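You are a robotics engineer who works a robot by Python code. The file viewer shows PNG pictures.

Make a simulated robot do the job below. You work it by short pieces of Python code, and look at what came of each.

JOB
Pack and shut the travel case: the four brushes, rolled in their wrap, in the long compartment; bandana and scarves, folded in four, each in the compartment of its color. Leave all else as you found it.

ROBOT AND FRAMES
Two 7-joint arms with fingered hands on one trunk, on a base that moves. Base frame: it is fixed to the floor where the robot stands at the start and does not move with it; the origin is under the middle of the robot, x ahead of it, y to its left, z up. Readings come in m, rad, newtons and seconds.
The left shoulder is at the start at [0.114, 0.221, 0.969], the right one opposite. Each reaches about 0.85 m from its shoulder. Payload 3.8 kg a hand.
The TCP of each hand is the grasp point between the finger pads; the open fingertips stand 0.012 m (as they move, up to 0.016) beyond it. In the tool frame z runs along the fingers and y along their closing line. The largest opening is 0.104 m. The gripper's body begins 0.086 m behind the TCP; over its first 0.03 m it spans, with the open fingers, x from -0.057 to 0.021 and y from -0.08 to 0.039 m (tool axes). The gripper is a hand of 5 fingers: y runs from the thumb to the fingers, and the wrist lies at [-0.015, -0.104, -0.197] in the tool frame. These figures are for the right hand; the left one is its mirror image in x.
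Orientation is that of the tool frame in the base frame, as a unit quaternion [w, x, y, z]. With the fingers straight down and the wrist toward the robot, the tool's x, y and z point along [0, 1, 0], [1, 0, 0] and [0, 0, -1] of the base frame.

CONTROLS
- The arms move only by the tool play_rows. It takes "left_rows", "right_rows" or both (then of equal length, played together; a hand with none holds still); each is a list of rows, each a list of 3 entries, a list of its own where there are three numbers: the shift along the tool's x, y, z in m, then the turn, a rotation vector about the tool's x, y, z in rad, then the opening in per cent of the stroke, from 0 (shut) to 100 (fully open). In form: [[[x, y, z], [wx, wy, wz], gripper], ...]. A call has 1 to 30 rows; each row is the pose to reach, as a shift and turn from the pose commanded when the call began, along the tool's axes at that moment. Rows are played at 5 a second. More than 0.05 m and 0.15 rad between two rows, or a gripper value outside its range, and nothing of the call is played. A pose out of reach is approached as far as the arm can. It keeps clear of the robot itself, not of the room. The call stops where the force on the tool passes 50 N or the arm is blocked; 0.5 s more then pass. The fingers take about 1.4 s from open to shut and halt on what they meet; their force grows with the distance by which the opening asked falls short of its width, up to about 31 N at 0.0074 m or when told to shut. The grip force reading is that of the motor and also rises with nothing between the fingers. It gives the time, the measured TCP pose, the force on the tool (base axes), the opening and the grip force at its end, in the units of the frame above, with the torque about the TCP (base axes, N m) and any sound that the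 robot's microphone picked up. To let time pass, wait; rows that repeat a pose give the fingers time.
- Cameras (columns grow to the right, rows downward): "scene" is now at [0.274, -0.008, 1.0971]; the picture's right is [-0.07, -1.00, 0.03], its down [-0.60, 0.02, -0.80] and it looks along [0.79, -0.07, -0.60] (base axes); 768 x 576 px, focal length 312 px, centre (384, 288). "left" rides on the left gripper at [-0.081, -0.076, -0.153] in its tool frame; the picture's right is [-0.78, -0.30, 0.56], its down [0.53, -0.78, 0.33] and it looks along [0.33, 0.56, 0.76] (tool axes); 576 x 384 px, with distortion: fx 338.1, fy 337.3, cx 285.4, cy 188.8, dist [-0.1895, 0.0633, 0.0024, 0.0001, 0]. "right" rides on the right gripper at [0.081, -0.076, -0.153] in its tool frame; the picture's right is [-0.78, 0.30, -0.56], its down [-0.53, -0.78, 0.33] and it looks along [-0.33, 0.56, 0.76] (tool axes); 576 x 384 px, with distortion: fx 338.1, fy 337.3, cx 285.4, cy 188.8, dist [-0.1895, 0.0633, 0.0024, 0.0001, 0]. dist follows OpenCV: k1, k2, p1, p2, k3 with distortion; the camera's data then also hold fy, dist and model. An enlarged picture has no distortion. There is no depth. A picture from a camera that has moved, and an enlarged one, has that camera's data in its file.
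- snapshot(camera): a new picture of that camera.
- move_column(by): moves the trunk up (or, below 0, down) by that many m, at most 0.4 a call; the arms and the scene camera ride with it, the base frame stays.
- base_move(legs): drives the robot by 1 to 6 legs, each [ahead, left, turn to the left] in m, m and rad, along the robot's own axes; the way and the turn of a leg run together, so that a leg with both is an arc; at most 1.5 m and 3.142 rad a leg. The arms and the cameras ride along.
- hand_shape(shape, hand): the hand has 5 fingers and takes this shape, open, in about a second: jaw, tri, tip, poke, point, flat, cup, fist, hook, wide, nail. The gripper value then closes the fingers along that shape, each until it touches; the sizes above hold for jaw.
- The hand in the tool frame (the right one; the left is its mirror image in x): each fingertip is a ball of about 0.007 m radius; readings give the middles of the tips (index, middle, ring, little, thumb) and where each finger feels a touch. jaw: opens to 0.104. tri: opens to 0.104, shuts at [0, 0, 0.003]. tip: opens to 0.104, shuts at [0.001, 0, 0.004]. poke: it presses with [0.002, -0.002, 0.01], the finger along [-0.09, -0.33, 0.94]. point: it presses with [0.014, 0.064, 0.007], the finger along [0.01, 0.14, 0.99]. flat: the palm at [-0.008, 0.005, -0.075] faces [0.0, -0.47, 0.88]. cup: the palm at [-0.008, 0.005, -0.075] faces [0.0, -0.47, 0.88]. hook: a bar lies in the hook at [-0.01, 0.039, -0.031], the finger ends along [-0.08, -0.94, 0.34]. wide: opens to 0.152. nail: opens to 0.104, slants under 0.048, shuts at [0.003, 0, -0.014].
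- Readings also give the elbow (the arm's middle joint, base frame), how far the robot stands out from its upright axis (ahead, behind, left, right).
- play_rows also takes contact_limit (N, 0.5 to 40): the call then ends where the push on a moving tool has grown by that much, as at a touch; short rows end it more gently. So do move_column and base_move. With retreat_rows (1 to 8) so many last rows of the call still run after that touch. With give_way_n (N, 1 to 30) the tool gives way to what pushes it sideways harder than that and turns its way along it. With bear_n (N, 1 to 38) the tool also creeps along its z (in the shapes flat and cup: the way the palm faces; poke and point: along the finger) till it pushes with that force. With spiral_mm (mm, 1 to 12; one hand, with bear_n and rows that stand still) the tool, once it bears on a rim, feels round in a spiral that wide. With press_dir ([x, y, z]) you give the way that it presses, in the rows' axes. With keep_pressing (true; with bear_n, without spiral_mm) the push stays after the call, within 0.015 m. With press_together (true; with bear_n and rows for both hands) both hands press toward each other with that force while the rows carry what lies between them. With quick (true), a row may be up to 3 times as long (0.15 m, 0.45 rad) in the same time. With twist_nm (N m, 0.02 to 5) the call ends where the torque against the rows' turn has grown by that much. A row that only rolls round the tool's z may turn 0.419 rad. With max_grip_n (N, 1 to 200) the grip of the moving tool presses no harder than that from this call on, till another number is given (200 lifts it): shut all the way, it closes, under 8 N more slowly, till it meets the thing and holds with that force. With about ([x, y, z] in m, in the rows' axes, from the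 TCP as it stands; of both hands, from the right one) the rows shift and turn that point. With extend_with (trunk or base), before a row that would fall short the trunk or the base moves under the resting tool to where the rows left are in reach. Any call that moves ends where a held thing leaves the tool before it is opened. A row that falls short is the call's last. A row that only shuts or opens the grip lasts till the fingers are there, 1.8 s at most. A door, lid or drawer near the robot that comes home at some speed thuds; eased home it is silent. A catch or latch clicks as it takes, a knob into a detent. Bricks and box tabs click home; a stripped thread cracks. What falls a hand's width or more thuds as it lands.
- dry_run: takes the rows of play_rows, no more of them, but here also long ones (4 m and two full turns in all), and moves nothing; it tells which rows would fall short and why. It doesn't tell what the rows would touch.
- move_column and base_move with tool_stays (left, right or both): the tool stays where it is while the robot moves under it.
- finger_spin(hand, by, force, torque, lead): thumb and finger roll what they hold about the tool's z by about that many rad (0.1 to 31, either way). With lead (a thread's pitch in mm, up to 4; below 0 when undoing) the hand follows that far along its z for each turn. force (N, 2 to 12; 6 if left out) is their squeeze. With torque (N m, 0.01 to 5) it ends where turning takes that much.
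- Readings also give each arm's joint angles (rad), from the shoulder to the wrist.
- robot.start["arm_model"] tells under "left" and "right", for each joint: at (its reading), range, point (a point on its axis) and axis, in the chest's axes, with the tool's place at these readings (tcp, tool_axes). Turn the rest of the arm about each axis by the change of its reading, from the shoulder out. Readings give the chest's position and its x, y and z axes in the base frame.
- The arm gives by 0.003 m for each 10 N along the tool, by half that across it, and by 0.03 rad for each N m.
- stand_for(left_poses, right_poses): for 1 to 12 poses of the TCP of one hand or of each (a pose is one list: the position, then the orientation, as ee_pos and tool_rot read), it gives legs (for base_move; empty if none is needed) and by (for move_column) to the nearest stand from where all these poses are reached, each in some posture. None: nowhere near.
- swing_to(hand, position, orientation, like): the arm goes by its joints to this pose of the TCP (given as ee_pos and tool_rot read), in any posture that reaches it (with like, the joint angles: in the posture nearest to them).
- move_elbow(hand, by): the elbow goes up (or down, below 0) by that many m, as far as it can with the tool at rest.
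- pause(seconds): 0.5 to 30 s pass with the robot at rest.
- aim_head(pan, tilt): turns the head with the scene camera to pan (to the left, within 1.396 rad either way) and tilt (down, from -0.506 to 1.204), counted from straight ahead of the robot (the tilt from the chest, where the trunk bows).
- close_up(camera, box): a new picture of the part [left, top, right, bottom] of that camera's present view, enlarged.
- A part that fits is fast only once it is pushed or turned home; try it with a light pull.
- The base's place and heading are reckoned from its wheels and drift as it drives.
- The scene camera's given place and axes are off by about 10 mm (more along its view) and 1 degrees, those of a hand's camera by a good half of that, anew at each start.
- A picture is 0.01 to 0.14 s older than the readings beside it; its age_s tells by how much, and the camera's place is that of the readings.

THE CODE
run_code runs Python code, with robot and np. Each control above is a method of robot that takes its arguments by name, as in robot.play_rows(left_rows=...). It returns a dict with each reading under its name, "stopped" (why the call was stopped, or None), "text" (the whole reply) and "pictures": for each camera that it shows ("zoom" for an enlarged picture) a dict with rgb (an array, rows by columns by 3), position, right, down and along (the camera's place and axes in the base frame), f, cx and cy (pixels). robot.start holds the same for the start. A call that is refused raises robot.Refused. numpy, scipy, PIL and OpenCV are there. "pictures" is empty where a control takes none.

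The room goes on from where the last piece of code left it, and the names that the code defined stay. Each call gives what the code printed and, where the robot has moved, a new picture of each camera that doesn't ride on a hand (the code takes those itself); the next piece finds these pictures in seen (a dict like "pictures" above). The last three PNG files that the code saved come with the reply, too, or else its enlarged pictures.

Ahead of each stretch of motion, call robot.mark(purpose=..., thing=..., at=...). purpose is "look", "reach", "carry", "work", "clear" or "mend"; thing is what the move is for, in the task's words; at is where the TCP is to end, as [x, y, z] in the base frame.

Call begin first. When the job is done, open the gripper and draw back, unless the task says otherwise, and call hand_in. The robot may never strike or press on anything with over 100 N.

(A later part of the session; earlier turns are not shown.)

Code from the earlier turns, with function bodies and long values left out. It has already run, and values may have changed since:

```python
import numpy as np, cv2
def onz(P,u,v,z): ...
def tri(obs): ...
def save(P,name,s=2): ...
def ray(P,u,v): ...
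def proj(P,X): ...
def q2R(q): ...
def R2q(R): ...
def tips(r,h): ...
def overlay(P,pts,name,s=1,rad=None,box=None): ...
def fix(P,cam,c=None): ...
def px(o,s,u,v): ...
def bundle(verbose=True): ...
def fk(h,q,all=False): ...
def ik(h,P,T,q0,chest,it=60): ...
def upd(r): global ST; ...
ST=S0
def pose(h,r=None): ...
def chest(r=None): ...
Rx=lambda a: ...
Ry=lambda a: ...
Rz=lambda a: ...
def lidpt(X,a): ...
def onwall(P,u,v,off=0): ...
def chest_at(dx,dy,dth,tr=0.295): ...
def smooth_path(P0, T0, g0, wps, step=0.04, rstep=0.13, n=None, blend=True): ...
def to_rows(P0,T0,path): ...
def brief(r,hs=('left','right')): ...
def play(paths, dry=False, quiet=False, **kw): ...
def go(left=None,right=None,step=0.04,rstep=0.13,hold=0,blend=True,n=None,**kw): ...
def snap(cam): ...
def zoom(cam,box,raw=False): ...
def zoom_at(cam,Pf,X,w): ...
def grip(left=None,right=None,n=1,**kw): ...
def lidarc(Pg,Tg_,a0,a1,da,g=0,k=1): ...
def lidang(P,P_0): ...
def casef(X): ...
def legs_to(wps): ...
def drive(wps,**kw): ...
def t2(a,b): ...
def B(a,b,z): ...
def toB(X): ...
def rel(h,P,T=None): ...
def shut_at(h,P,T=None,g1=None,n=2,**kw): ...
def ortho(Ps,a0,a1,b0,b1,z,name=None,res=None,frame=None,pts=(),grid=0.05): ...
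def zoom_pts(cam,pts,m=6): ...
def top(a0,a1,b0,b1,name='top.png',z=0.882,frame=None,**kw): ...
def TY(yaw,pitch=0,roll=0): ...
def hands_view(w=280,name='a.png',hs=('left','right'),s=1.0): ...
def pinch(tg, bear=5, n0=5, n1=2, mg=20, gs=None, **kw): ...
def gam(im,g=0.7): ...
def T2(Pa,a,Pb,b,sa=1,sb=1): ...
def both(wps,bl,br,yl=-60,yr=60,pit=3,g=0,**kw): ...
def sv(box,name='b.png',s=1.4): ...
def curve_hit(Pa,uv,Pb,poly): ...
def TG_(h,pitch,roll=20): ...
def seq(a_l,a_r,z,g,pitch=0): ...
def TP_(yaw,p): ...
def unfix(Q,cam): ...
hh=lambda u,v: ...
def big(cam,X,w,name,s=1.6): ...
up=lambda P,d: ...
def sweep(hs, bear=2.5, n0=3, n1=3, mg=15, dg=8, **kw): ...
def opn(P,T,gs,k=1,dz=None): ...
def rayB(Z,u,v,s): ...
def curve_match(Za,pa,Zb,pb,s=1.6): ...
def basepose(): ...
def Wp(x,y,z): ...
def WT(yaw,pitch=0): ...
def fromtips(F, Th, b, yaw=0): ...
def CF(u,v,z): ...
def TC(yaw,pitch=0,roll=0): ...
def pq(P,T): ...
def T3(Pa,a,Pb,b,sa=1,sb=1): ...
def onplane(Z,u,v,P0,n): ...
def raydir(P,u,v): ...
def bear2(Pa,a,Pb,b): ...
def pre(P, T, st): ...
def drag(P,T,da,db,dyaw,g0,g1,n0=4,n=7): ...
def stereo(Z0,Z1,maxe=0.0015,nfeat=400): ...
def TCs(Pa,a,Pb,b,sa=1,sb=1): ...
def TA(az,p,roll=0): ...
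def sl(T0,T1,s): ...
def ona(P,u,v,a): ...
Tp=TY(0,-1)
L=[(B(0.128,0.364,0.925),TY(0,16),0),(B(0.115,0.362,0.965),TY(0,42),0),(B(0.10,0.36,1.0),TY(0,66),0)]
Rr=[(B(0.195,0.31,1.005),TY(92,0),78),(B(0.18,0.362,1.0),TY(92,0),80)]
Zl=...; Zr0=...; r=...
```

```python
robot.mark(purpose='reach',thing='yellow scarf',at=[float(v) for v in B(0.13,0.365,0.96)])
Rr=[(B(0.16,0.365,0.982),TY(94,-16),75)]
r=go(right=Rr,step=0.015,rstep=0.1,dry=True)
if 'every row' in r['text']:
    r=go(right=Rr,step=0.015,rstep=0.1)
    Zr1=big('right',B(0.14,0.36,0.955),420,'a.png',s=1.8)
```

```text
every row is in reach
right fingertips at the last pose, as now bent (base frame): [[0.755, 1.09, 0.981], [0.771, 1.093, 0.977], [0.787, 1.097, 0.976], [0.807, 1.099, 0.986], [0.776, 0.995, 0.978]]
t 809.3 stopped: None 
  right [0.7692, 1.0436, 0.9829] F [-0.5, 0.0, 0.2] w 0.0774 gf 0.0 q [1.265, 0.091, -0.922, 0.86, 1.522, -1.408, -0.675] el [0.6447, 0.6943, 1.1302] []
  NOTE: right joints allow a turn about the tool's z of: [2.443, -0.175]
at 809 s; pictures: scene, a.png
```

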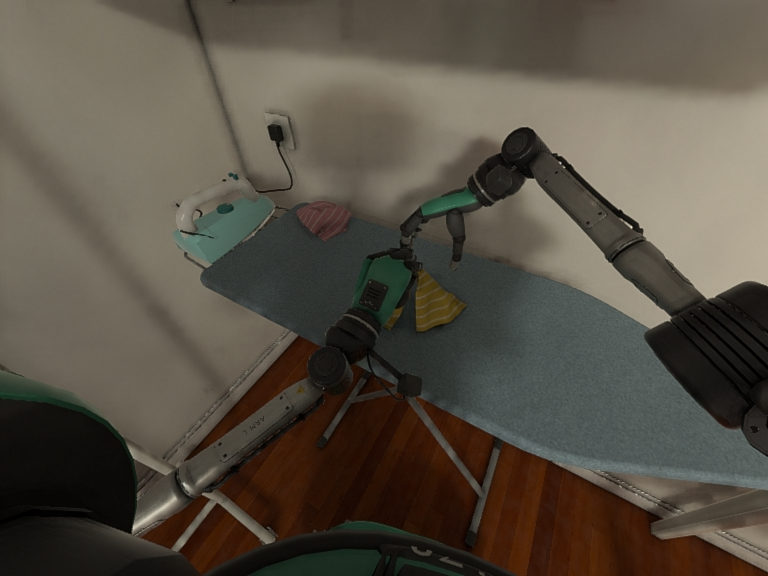

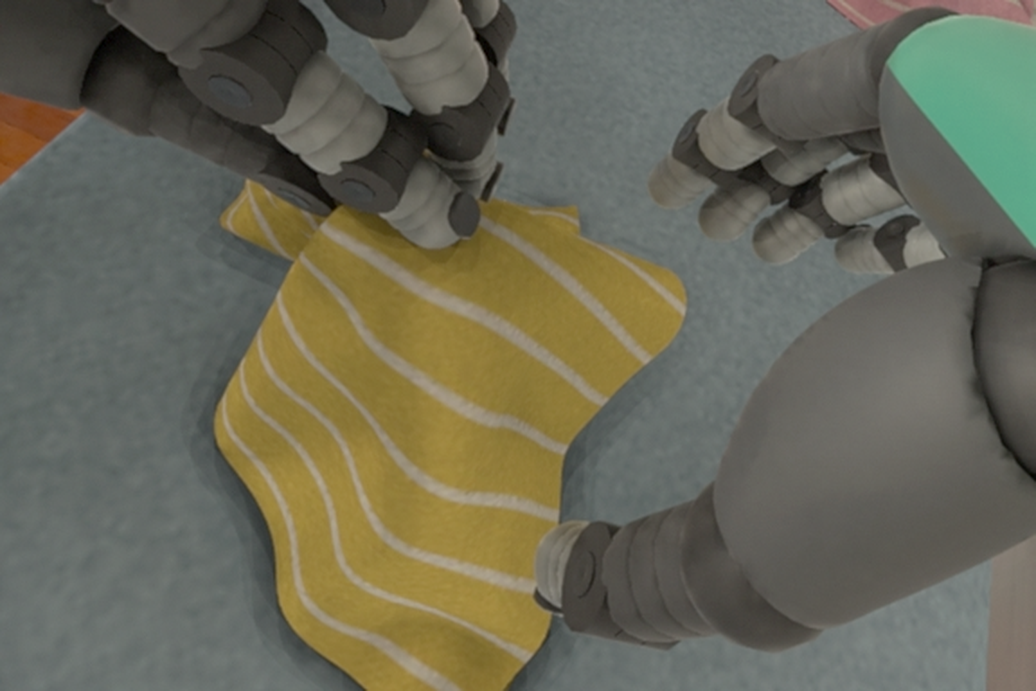

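```python
pairs={'s6':((622,294),(683,310)),'s7':((584,339),(649,360)),'s8':((534,373),(604,402)),'s9':((491,415),(566,449)),'s10':((477,477),(558,516)),'s8top':((283,190),(322,226)),'s9top':((245,212),(300,255)),'farL':((522,170),(577,207))}
for k,(a,b) in pairs.items(): print(k,T2(Zr0,a,Zr1,b,1.8,1.8))
G=pose('left')[0]
for uv in [(408,505),(457,548),(335,372)]:
    o,d=ray(Zl,uv[0]/1.6,uv[1]/1.6);print(uv,[(np.round(toB(o+d*t),3).tolist(),round(float(np.linalg.norm(o+d*t-G)),3)) for t in (0.20,0.23,0.26,0.28,0.30)])
print([toB(t) for t in tips(ST,'left')])
Zl2=big('left',B(0.13,0.36,0.95),200,'c.png',s=1.6)
```

```text
s6 (array([0.1759, 0.4089, 0.923 ]), [array([ 0.4, -0.4]), array([-0.4,  0.5])])
s7 (array([0.1724, 0.3895, 0.9184]), [array([ 0.5, -0.6]), array([-0.5,  0.7])])
s8 (array([0.1671, 0.3773, 0.9001]), [array([ 0.4, -0.5]), array([-0.4,  0.5])])
s9 (array([0.1629, 0.3603, 0.8921]), [array([ 0.5, -0.6]), array([-0.4,  0.7])])
s10 (array([0.1699, 0.3421, 0.8868]), [array([ 0.4, -0.5]), array([-0.3,  0.5])])
s8top (array([0.0865, 0.3508, 0.9885]), [array([ 0.3, -0.3]), array([-0.2,  0.3])])
s9top (array([0.0807, 0.35  , 0.9698]), [array([ 0.5, -0.5]), array([-0.4,  0.5])])
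farL (array([0.1284, 0.4614, 0.8682]), [array([-0.2,  0.2]), array([ 0.1, -0.2])])
(408, 505) [([0.109, 0.368, 0.943], 0.058), ([0.135, 0.382, 0.935], 0.076), ([0.16, 0.395, 0.927], 0.1), ([0.178, 0.404, 0.922], 0.117), ([0.195, 0.413, 0.917], 0.136)]
(457, 548) [([0.108, 0.362, 0.929], 0.07), ([0.133, 0.374, 0.919], 0.087), ([0.159, 0.386, 0.909], 0.11), ([0.176, 0.395, 0.903], 0.127), ([0.193, 0.403, 0.896], 0.144)]
(335, 372) [([0.115, 0.371, 0.98], 0.026), ([0.141, 0.385, 0.978], 0.052), ([0.168, 0.399, 0.976], 0.081), ([0.186, 0.408, 0.975], 0.1), ([0.203, 0.417, 0.973], 0.12)]
[array([0.1046, 0.3589, 1.0014]), array([0.1058, 0.3738, 0.9989]), array([0.1004, 0.3892, 0.9987]), array([0.0891, 0.4031, 1.0062]), array([0.1008, 0.363 , 0.9902])]
at 809 s; pictures: c.png
```

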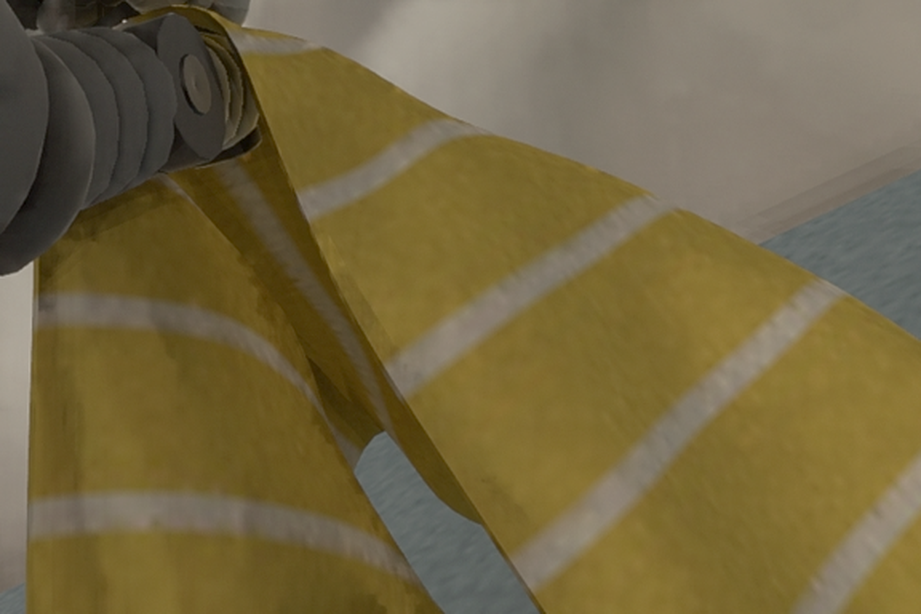

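```python
Pt=B(0.125,0.377,0.951);Tt=TY(104,-16)
Rr=[(B(0.145,0.376,0.97),TY(102,-16),66),(Pt,Tt,60)]
r=go(right=Rr,step=0.012,rstep=0.1,dry=True)
if 'every row' in r['text']:
    r=go(right=Rr,step=0.012,rstep=0.1)
    big('right',B(0.13,0.375,0.95),420,'a0.png',s=1.4)
    r=play({'right':[(Pt,Tt,g) for g in (50,40,30,20,10,0,0,0)]},max_grip_n=15)
    r=grip(right=0,n=1,max_grip_n=15)
    hands_view(w=380,name='a.png')
    sv([350,200,520,340],'b.png')
```

```text
every row is in reach
right fingertips at the last pose, as now bent (base frame): [[0.714, 1.094, 0.951], [0.729, 1.1, 0.946], [0.745, 1.106, 0.946], [0.763, 1.113, 0.956], [0.749, 1.008, 0.945]]
t 810.9 stopped: None 
  right [0.735, 1.0524, 0.9512] F [-0.4, -0.1, -0.2] w 0.0627 gf 0.0 q [1.199, 0.049, -0.925, 0.859, 1.539, -1.422, -0.824] el [0.636, 0.7019, 1.1112] []
  NOTE: right joints allow a turn about the tool's z of: [2.618, -0.175]
t 813.7 stopped: None 
  right [0.7354, 1.0526, 0.951] F [-0.4, 0.0, 0.9] w 0.0134 gf 15.2 q [1.199, 0.049, -0.925, 0.859, 1.539, -1.422, -0.834] el [0.636, 0.7019, 1.1112] []
  NOTE: right joints allow a turn about the tool's z of: [2.618, -0.175]
t 814.6 stopped: None 
  right [0.7354, 1.0525, 0.9512] F [-0.2, -0.7, 0.7] w 0.0098 gf 15.0 q [1.199, 0.049, -0.925, 0.859, 1.539, -1.422, -0.834] el [0.636, 0.7019, 1.1112] []
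  NOTE: right joints allow a turn about the tool's z of: [2.618, -0.175]
at 815 s; pictures: scene, a0.png, a.png, b.png
```

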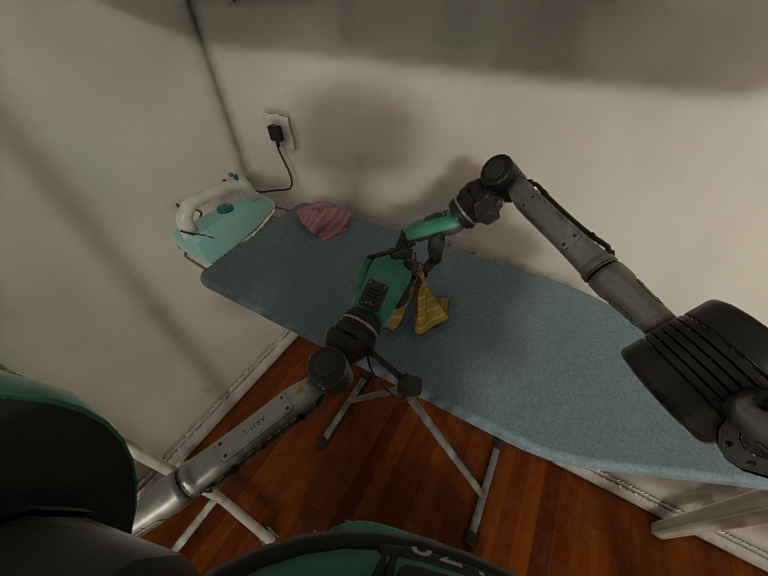

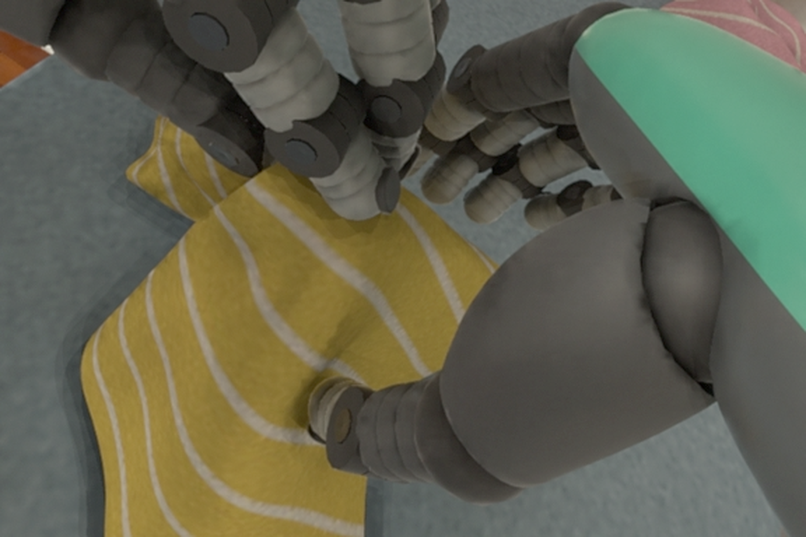

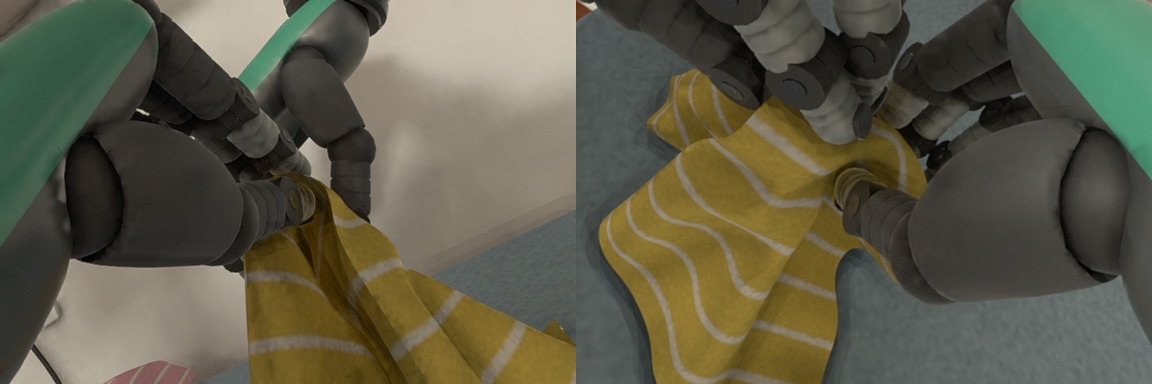

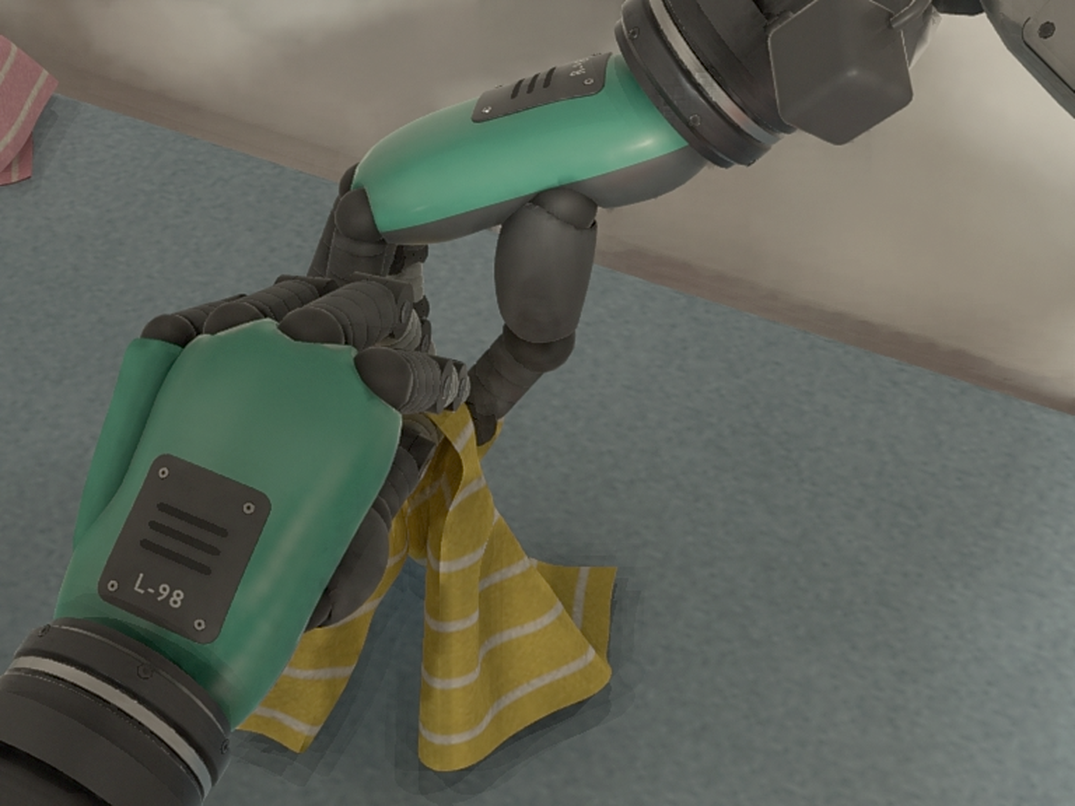

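```python
PL,TL=pose('left')
robot.mark(purpose='clear',thing='yellow scarf',at=[float(v) for v in B(0.07,0.47,1.03)])
pl=[(PL,TL,8),(PL,TL,16),(PL,TL,20)]+smooth_path(PL,TL,20,[(PL-0.03*TL[:,2],TL,22),(B(0.062,0.40,1.02),TY(0,60),24),(B(0.085,0.48,1.02),TY(0,45),28)],0.025,0.1)
r=play({'left':pl},dry=True)
if 'every row' in r['text']:
    r=play({'left':pl})
    robot.mark(purpose='carry',thing='yellow scarf',at=[float(v) for v in B(0.13,0.27,1.02)])
    r=go(right=[(B(0.122,0.37,0.99),TY(100,2),0),(B(0.125,0.33,1.02),TY(90,22),0)],step=0.02,rstep=0.1,max_grip_n=15)
    Zr=big('right',B(0.125,0.33,0.97),450,'a.png',s=1.6)
    Zs=sv([370,200,510,330],'b.png')
    Zl=big('left',B(0.125,0.33,0.97),300,'c.png',s=1.6)
```

```text
every row is in reach
left fingertips at the last pose, as now bent (base frame): [[0.692, 1.151, 1.021], [0.689, 1.165, 1.02], [0.684, 1.18, 1.021], [0.675, 1.194, 1.032], [0.683, 1.154, 1.013]]
t 818.2 stopped: None 
  left [0.6858, 1.1521, 1.0206] F [0.6, 0.3, 0.3] w 0.0309 gf 0.0 q [0.176, 1.173, -0.456, 2.271, -0.216, -0.541, 1.306] el [0.1606, 1.263, 1.0961] []
  NOTE: left joints allow a turn about the tool's z of: [0.524, -2.269]
t 820.4 stopped: None 
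  right [0.7372, 1.0072, 1.0201] F [-0.5, 0.8, -0.2] w 0.0093 gf 15.4 q [1.166, 0.461, -1.072, 1.822, 0.949, -1.225, -0.227] el [0.657, 0.5852, 1.1061] []
  NOTE: right joints allow a turn about the tool's z of: [2.094, -2.793]
at 821 s; pictures: scene, a.png, b.png, c.png
```

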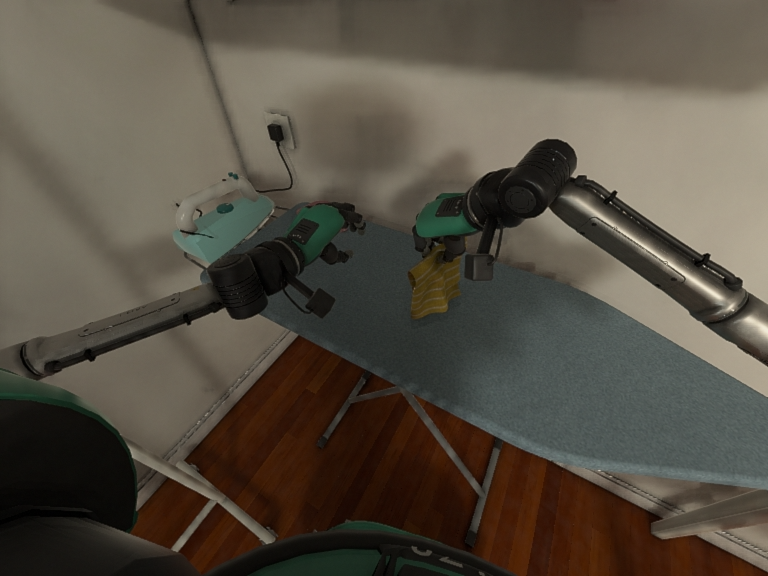

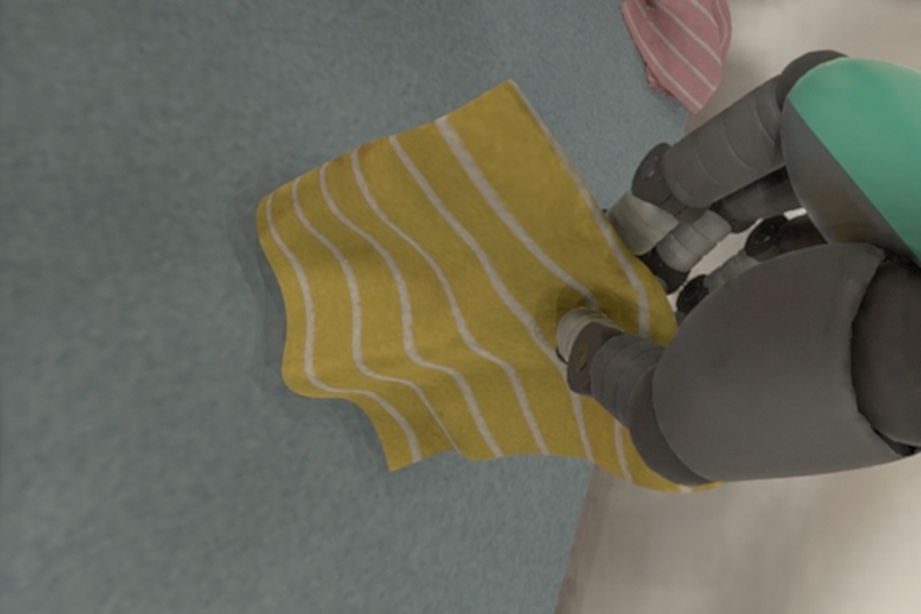

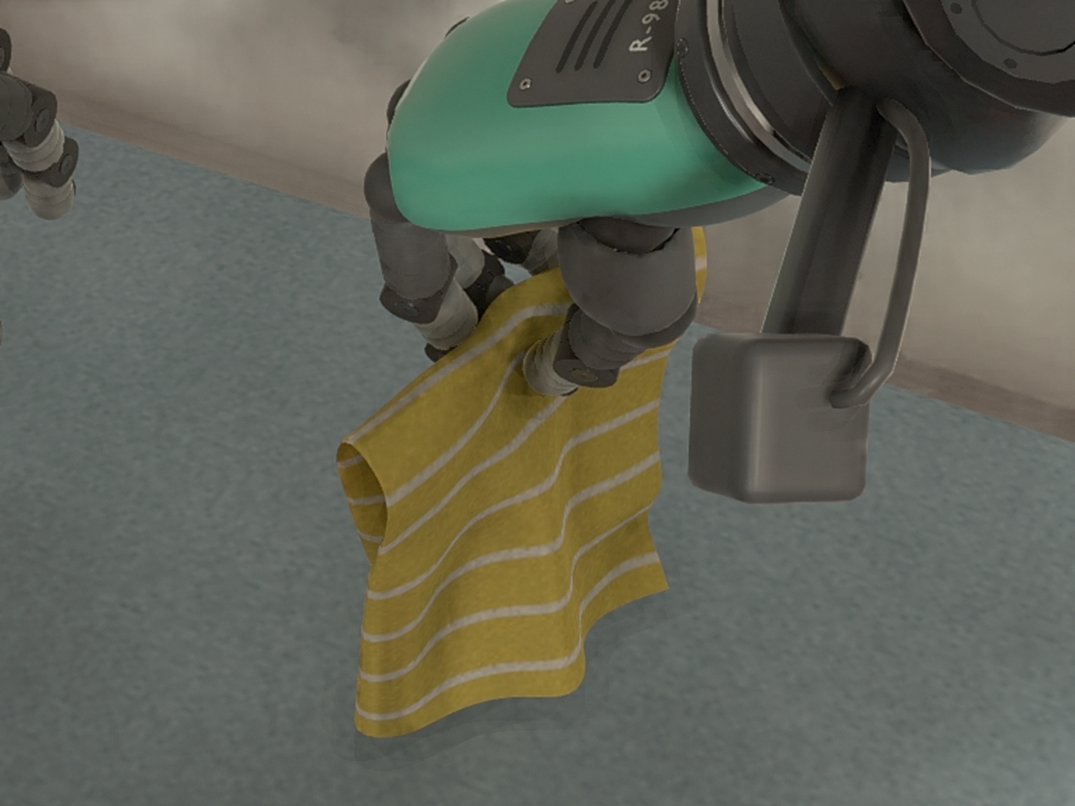

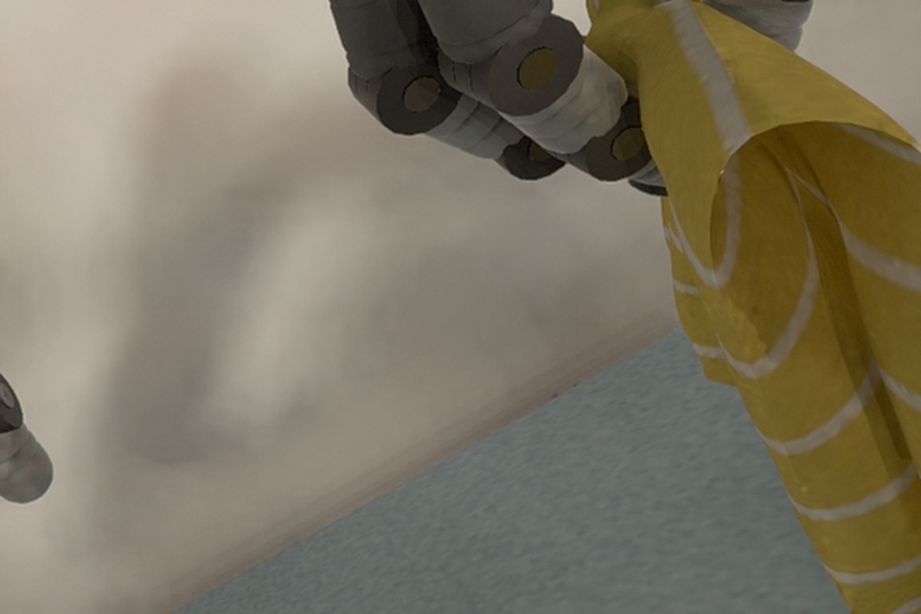

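```python
pairs={'near top':((349,439),(512,82)),'near s8':((388,500),(440,120)),'near bot':((357,718),(268,200)),'far bot':((667,587),(390,470)),'far s13':((655,556),(417,461)),'far s11':((660,455),(500,457)),'far s9':((672,345),(589,458))}
for k,(a,b) in pairs.items(): print(k,T2(Zs,a,Zr,b,1.4,1.6))
print(toB(pose('right')[0]))
Rrel=TY(90,0).T@TY(90,22)
lay=[(-0.05,0.97,5),(-0.03,0.88,0),(0.02,0.855,-4),(0.07,0.825,-8),(0.11,0.80,-12),(0.138,0.788,-14)]
for st in [(0.1,0.15,-8),(0.1,0.2,-10),(0.06,0.15,-10)]:
    q=np.array([0.6,0.5,-0.6,1.7,0.5,-1.0,0.3]);print(st)
    for u,z,p in lay:
        q,e,el=ik('right',CF(u,-0.2,z),TC(10,p)@Rrel,q,chest_at(*st));print('  ',np.round(q,2),round(e,4),np.round(el,2))
```

```text
near top (array([0.0594, 0.356 , 1.0285]), [array([0. , 0.1]), array([ 0.1, -0. ])])
near s8 (array([0.0548, 0.342 , 1.0177]), [array([0.2, 0.6]), array([ 0.6, -0.1])])
near bot (array([0.0692, 0.3506, 0.9086]), [array([4., 4.]), array([ 3.5, -2.7])])
far bot (array([0.1598, 0.2906, 0.9162]), [array([2.7, 0.2]), array([ 0.3, -2. ])])
far s13 (array([0.1665, 0.2974, 0.9203]), [array([3.6, 0.5]), array([ 0.5, -2.7])])
far s11 (array([0.1975, 0.3109, 0.9318]), [array([1.3, 0.8]), array([ 0.6, -0.9])])
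far s9 (array([0.1956, 0.3147, 0.9775]), [array([-0.2,  0.1]), array([0. , 0.2])])
[0.1235 0.3316 1.0201]
(0.1, 0.15, -8)
   [ 0.18  1.17 -0.32  2.42  0.5  -1.25  0.43] 0.0 [ 0.1  -0.34  1.1 ]
   [ 0.24  1.   -0.52  2.19  0.36 -1.19  0.35] 0.0 [ 0.12 -0.32  1.06]
   [ 0.43  0.81 -0.63  1.94  0.38 -1.23  0.21] 0.0 [ 0.17 -0.28  1.03]
   [ 0.59  0.64 -0.7   1.64  0.39 -1.21  0.11] 0.0002 [ 0.22 -0.25  1.02]
   [ 0.72  0.49 -0.75  1.34  0.41 -1.17  0.01] 0.0001 [ 0.26 -0.22  1.02]
   [ 0.82  0.38 -0.77  1.11  0.43 -1.13 -0.06] 0.0001 [ 0.29 -0.19  1.03]
(0.1, 0.2, -10)
   [ 0.1   1.3  -0.21  2.34  0.62 -1.08  0.37] 0.0 [ 0.07 -0.3   1.14]
   [ 0.22  1.07 -0.47  2.12  0.47 -1.07  0.26] 0.0 [ 0.1  -0.28  1.07]
   [ 0.44  0.86 -0.59  1.87  0.48 -1.14  0.11] 0.0 [ 0.15 -0.25  1.04]
   [ 0.61  0.67 -0.68  1.57  0.47 -1.14 -0.  ] 0.0002 [ 0.2  -0.21  1.03]
   [ 0.76  0.51 -0.73  1.26  0.48 -1.11 -0.1 ] 0.0002 [ 0.25 -0.18  1.03]
   [ 0.86  0.39 -0.76  1.01  0.49 -1.06 -0.17] 0.0001 [ 0.29 -0.15  1.04]
(0.06, 0.15, -10)
   [ 0.42  0.97 -0.48  2.25  0.48 -1.31  0.29] 0.0 [ 0.1  -0.32  1.06]
   [ 0.42  0.85 -0.62  2.02  0.37 -1.2   0.24] 0.0 [ 0.11 -0.29  1.04]
   [ 0.58  0.68 -0.7   1.75  0.39 -1.21  0.13] 0.0002 [ 0.16 -0.26  1.02]
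   [ 0.73  0.5  -0.76  1.42  0.4  -1.16  0.03] 0.0002 [ 0.21 -0.23  1.02]
   [ 0.88  0.33 -0.8   1.05  0.43 -1.09 -0.07] 0.0 [ 0.25 -0.18  1.04]
   [ 1.01  0.18 -0.81  0.7   0.46 -0.99 -0.17] 0.0 [ 0.29 -0.15  1.06]
at 821 s; pictures: none, as the robot has not moved
```

```python
robot.mark(purpose='carry',thing='yellow scarf',at=[float(v) for v in CF(0.138,-0.205,0.788)])
r=upd(robot.aim_head(pan=-0.3,tilt=0.72))
r=drive([(0.15,0.52,6),(0.1,0.17,-9)]);brief(r)
S=snap('scene');save(S,'s.png',1.5)
top(-0.05,0.58,-0.36,0.05,name='top.png',z=0.79,frame=CF)
```

```text
base [0.0969, 0.1768, -0.162] None t 826.9
t 826.9 stopped: None 
  left [0.6381, 0.279, 1.0217] F [-0.7, 0.4, 0.0] w 0.0309 gf 0.0 q [0.171, 1.175, -0.45, 2.274, -0.22, -0.541, 1.309] el [0.2482, 0.6418, 1.0964] []
  right [0.6083, 0.1259, 1.0194] F [-0.1, 0.3, -0.6] w 0.0093 gf 15.1 q [1.168, 0.461, -1.072, 1.82, 0.953, -1.227, -0.229] el [0.3252, -0.1934, 1.1073] []
at 828 s; pictures: scene, s.png, top.png
```

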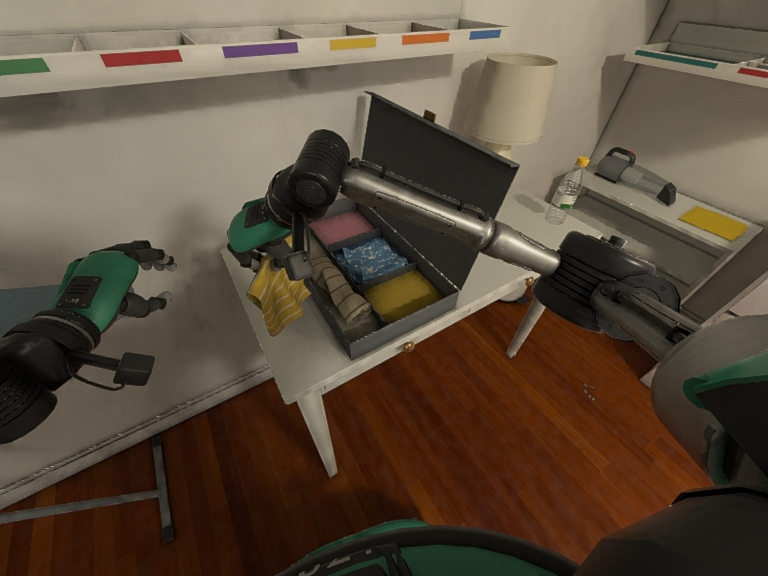

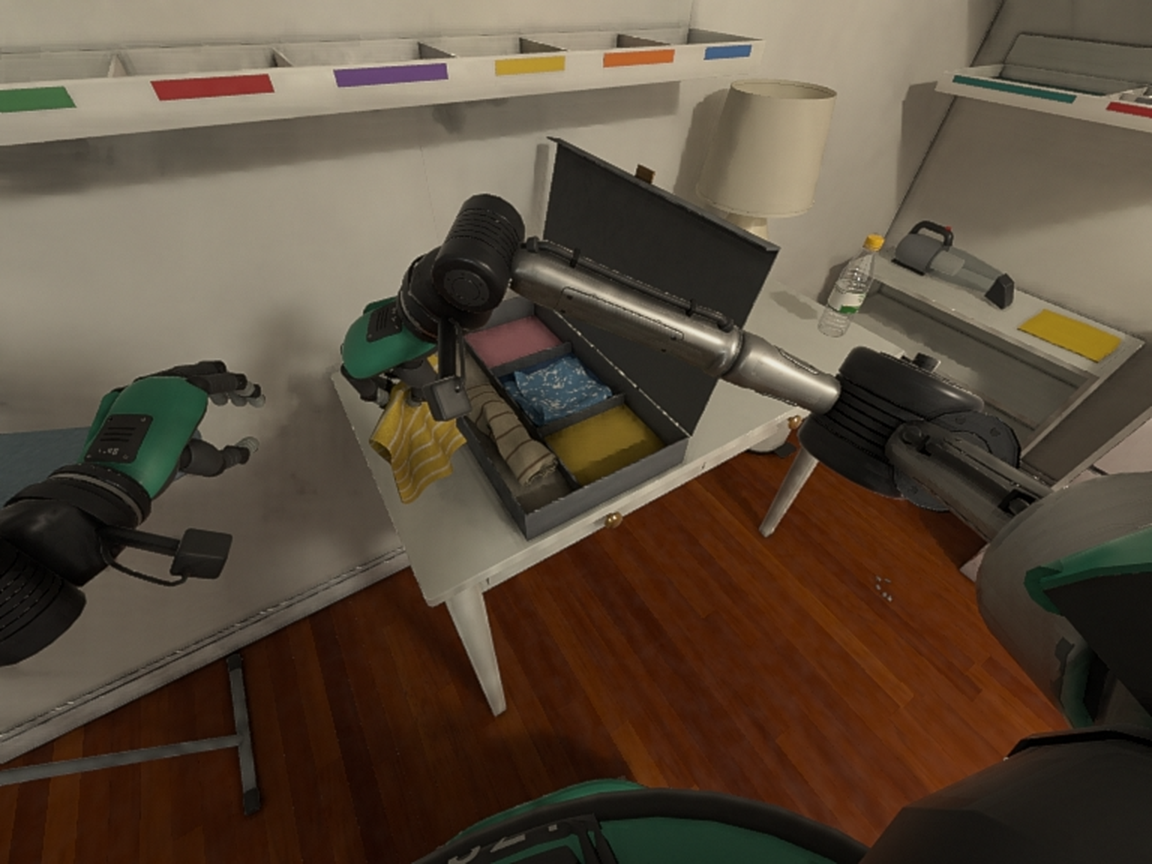

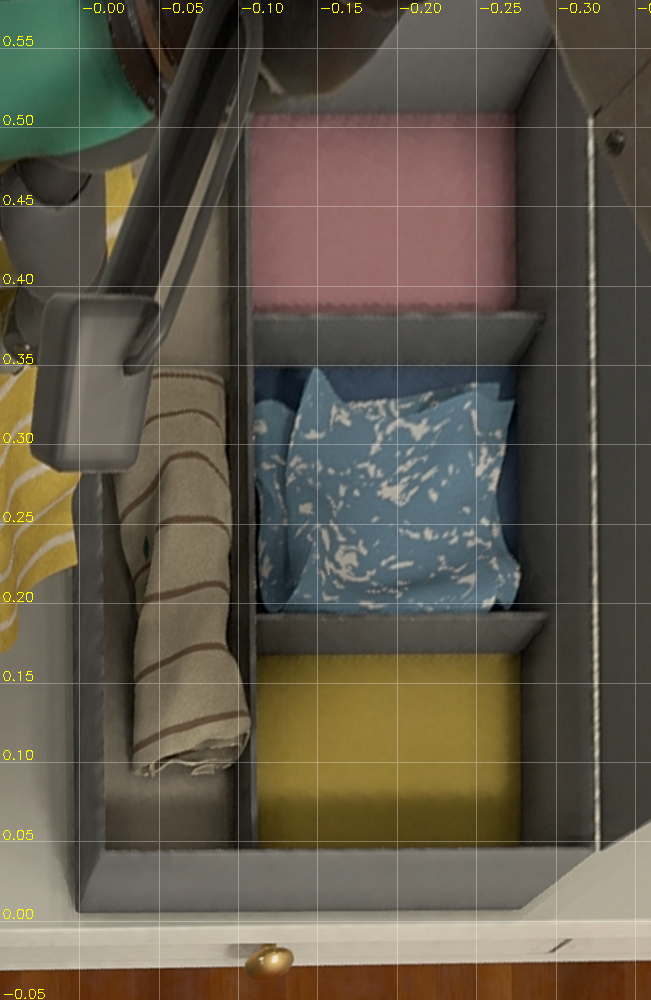

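```python
Rr=[(CF(0.0,-0.06,1.0),TC(35,8)@Rrel,0),(CF(-0.035,-0.19,0.95),TC(15,4)@Rrel,0),(CF(-0.028,-0.203,0.885),TC(15,0)@Rrel,0)]
R2=[(CF(u,-0.203,z),TC(15,p)@Rrel,0) for u,z,p in [(0.03,0.86,-4),(0.08,0.83,-8),(0.11,0.812,-11)]]
r=go(right=Rr+R2,step=0.03,rstep=0.11,dry=True)
if 'every row' in r['text']:
    P0,T0=pose('right')
    p1=smooth_path(P0,T0,0,Rr,0.03,0.11);p2=smooth_path(*p1[-1],R2,0.016,0.1)
    r=play({'right':p1+p2},max_grip_n=15)
    Zs=sv([330,230,490,360],'a.png',s=1.4)
    Zr=big('right',CF(0.07,-0.2,0.8),500,'b.png',s=1.6)
```

```text
every row is in reach
right fingertips at the last pose, as now bent (base frame): [[0.657, -0.148, 0.805], [0.664, -0.162, 0.811], [0.666, -0.176, 0.819], [0.675, -0.185, 0.836], [0.645, -0.156, 0.813]]
t 833.4 stopped: None 
  right [0.649, -0.1522, 0.8136] F [-0.7, 0.3, -0.4] w 0.0094 gf 15.5 q [0.913, 0.661, -1.044, 1.358, 0.681, -1.028, 0.026] el [0.26, -0.2362, 1.0666] []
  NOTE: right joints allow a turn about the tool's z of: [1.92, -1.047]
at 833 s; pictures: scene, a.png, b.png
```

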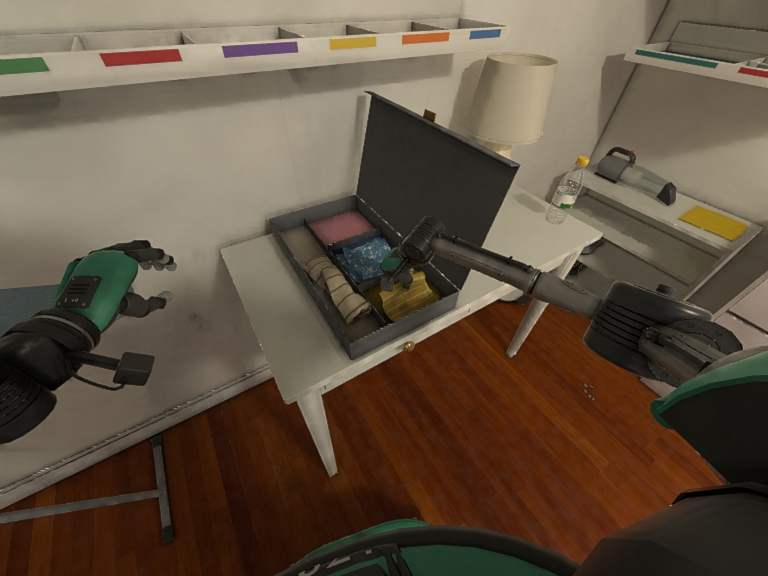

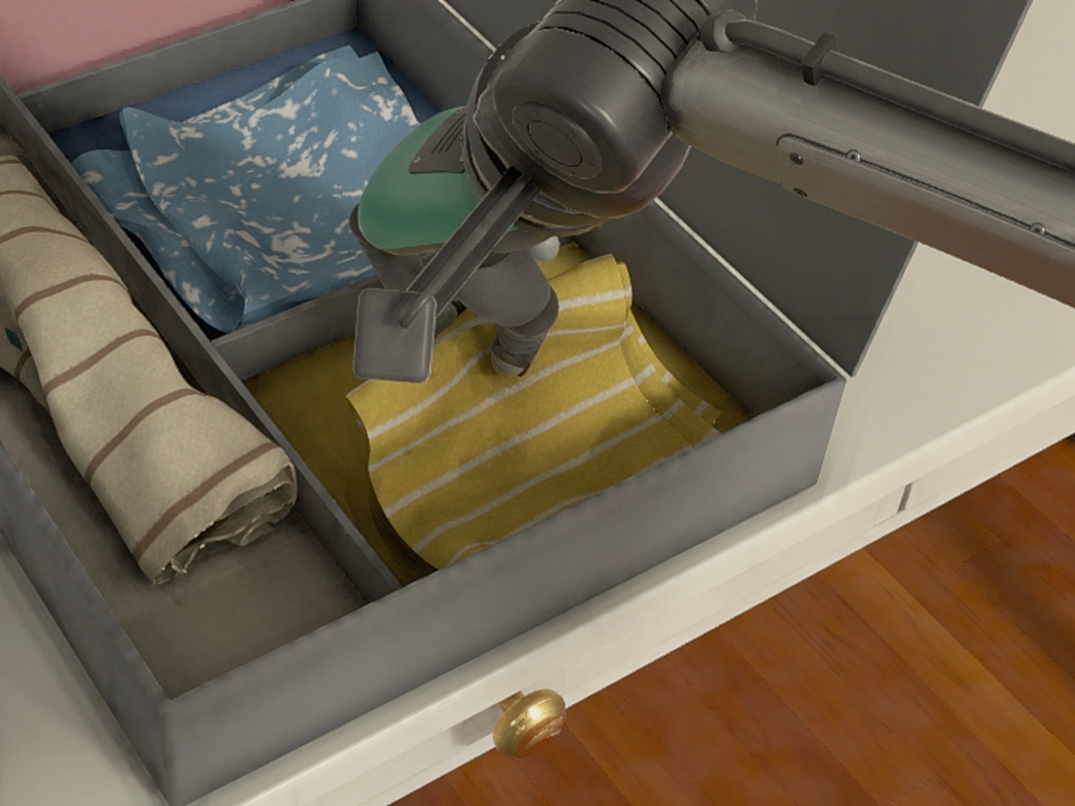

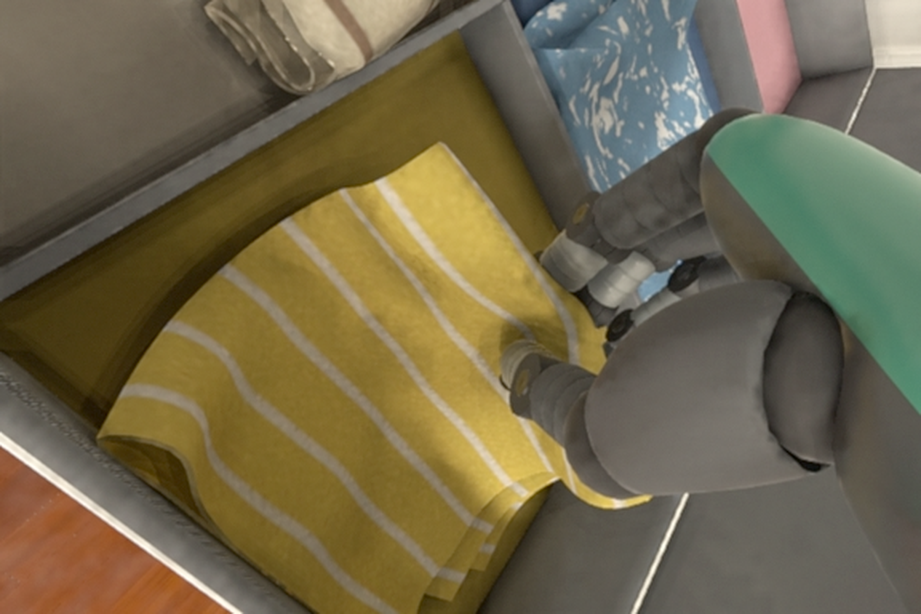

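```python
Te=TC(13,-15)@Rrel
r=go(right=[(CF(0.13,-0.2,0.798),TC(14,-13)@Rrel,0),(CF(0.146,-0.199,0.786),Te,0)],step=0.012,max_grip_n=15,contact_limit=4)
Zr=big('right',CF(0.1,-0.2,0.78),500,'c.png',s=1.4)
if not r['stopped']:
    P,T=pose('right')
    robot.mark(purpose='clear',thing='yellow scarf',at=[float(v) for v in CF(0.1,-0.14,0.93)])
    path=[(P,T,10),(P,T,18),(P,T,20)]+smooth_path(P,T,20,[(CF(0.147,-0.199,0.806),T,22),(CF(0.168,-0.199,0.817),T,22),(CF(0.172,-0.19,0.86),TC(10,-5)@Rrel,28),(CF(0.10,-0.13,0.94),TC(0,10),34)],0.015,0.1)
    r=play({'right':path})
    Zs=sv([330,230,490,360],'a.png',s=1.4)
    Zr=big('right',CF(0.105,-0.203,0.77),330,'b.png',s=1.8)
```

```text
t 836.1 stopped: stopped in row 5 (right hand): the force on the tool changed by as much as was asked; the commanded pose now lies on the row's line, as far along as the tool got 
  right [0.6857, -0.1508, 0.7867] F [-2.4, 0.1, 1.4] w 0.0082 gf 15.3 q [1.007, 0.438, -1.065, 0.97, 0.716, -0.998, -0.103] el [0.3039, -0.1865, 1.0649] [('right_touch', [None, [-0.0103, 0.0393, -0.0139], None, None, None])]
  NOTE: right joints allow a turn about the tool's z of: [1.396, -0.524] | stopped in row 5 (right hand): the force on the tool changed by as much as was asked; the commanded pose now lies on the row's line, as far along as the tool got
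at 836 s; pictures: scene, c.png
```

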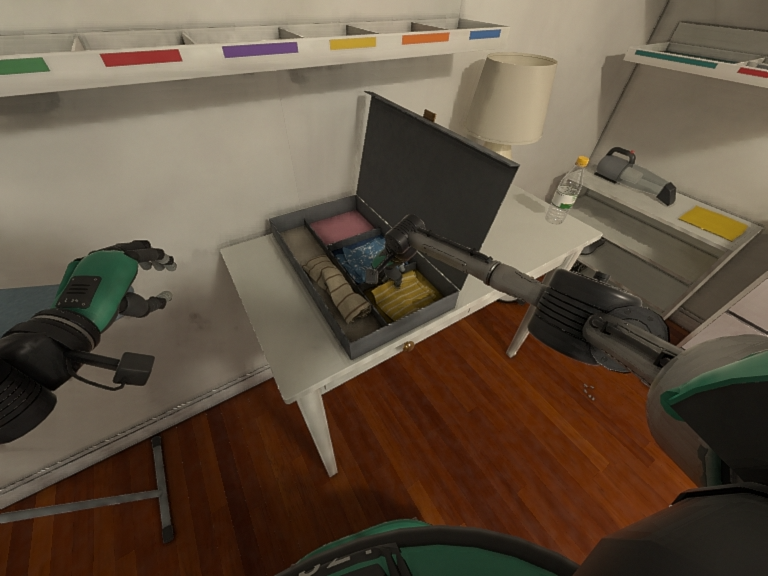

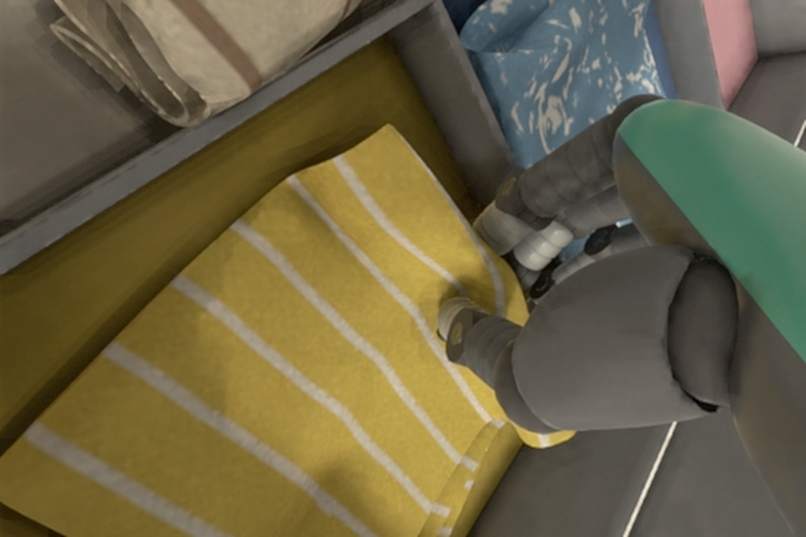

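```python
P,T=pose('right');print(casef(P))
robot.mark(purpose='clear',thing='yellow scarf',at=[float(v) for v in CF(0.1,-0.13,0.94)])
path=[(CF(0.142,-0.199,0.792),T,0),(CF(0.138,-0.199,0.794),T,8),(CF(0.135,-0.199,0.796),T,16),(CF(0.134,-0.199,0.797),T,19)]
path+=smooth_path(*path[-1],[(CF(0.14,-0.199,0.812),T,20),(CF(0.163,-0.199,0.82),T,20),(CF(0.168,-0.19,0.86),TC(10,-5)@Rrel,28),(CF(0.10,-0.13,0.94),TC(0,10),34)],0.015,0.1)
r=play({'right':path})
Zs=sv([330,230,490,360],'a.png',s=1.4)
Zr=big('right',CF(0.105,-0.203,0.77),330,'b.png',s=1.8)
```

```text
[ 0.1455 -0.2007  0.7867]
t 840.4 stopped: None 
  right [0.6336, -0.0854, 0.9388] F [0.1, 0.3, -0.2] w 0.0337 gf 0.2 q [0.773, 0.829, -0.805, 1.85, 0.63, -1.038, 0.588] el [0.2122, -0.2702, 1.067] []
  NOTE: right joints allow a turn about the tool's z of: [1.571, -3.142]
at 840 s; pictures: scene, a.png, b.png
```

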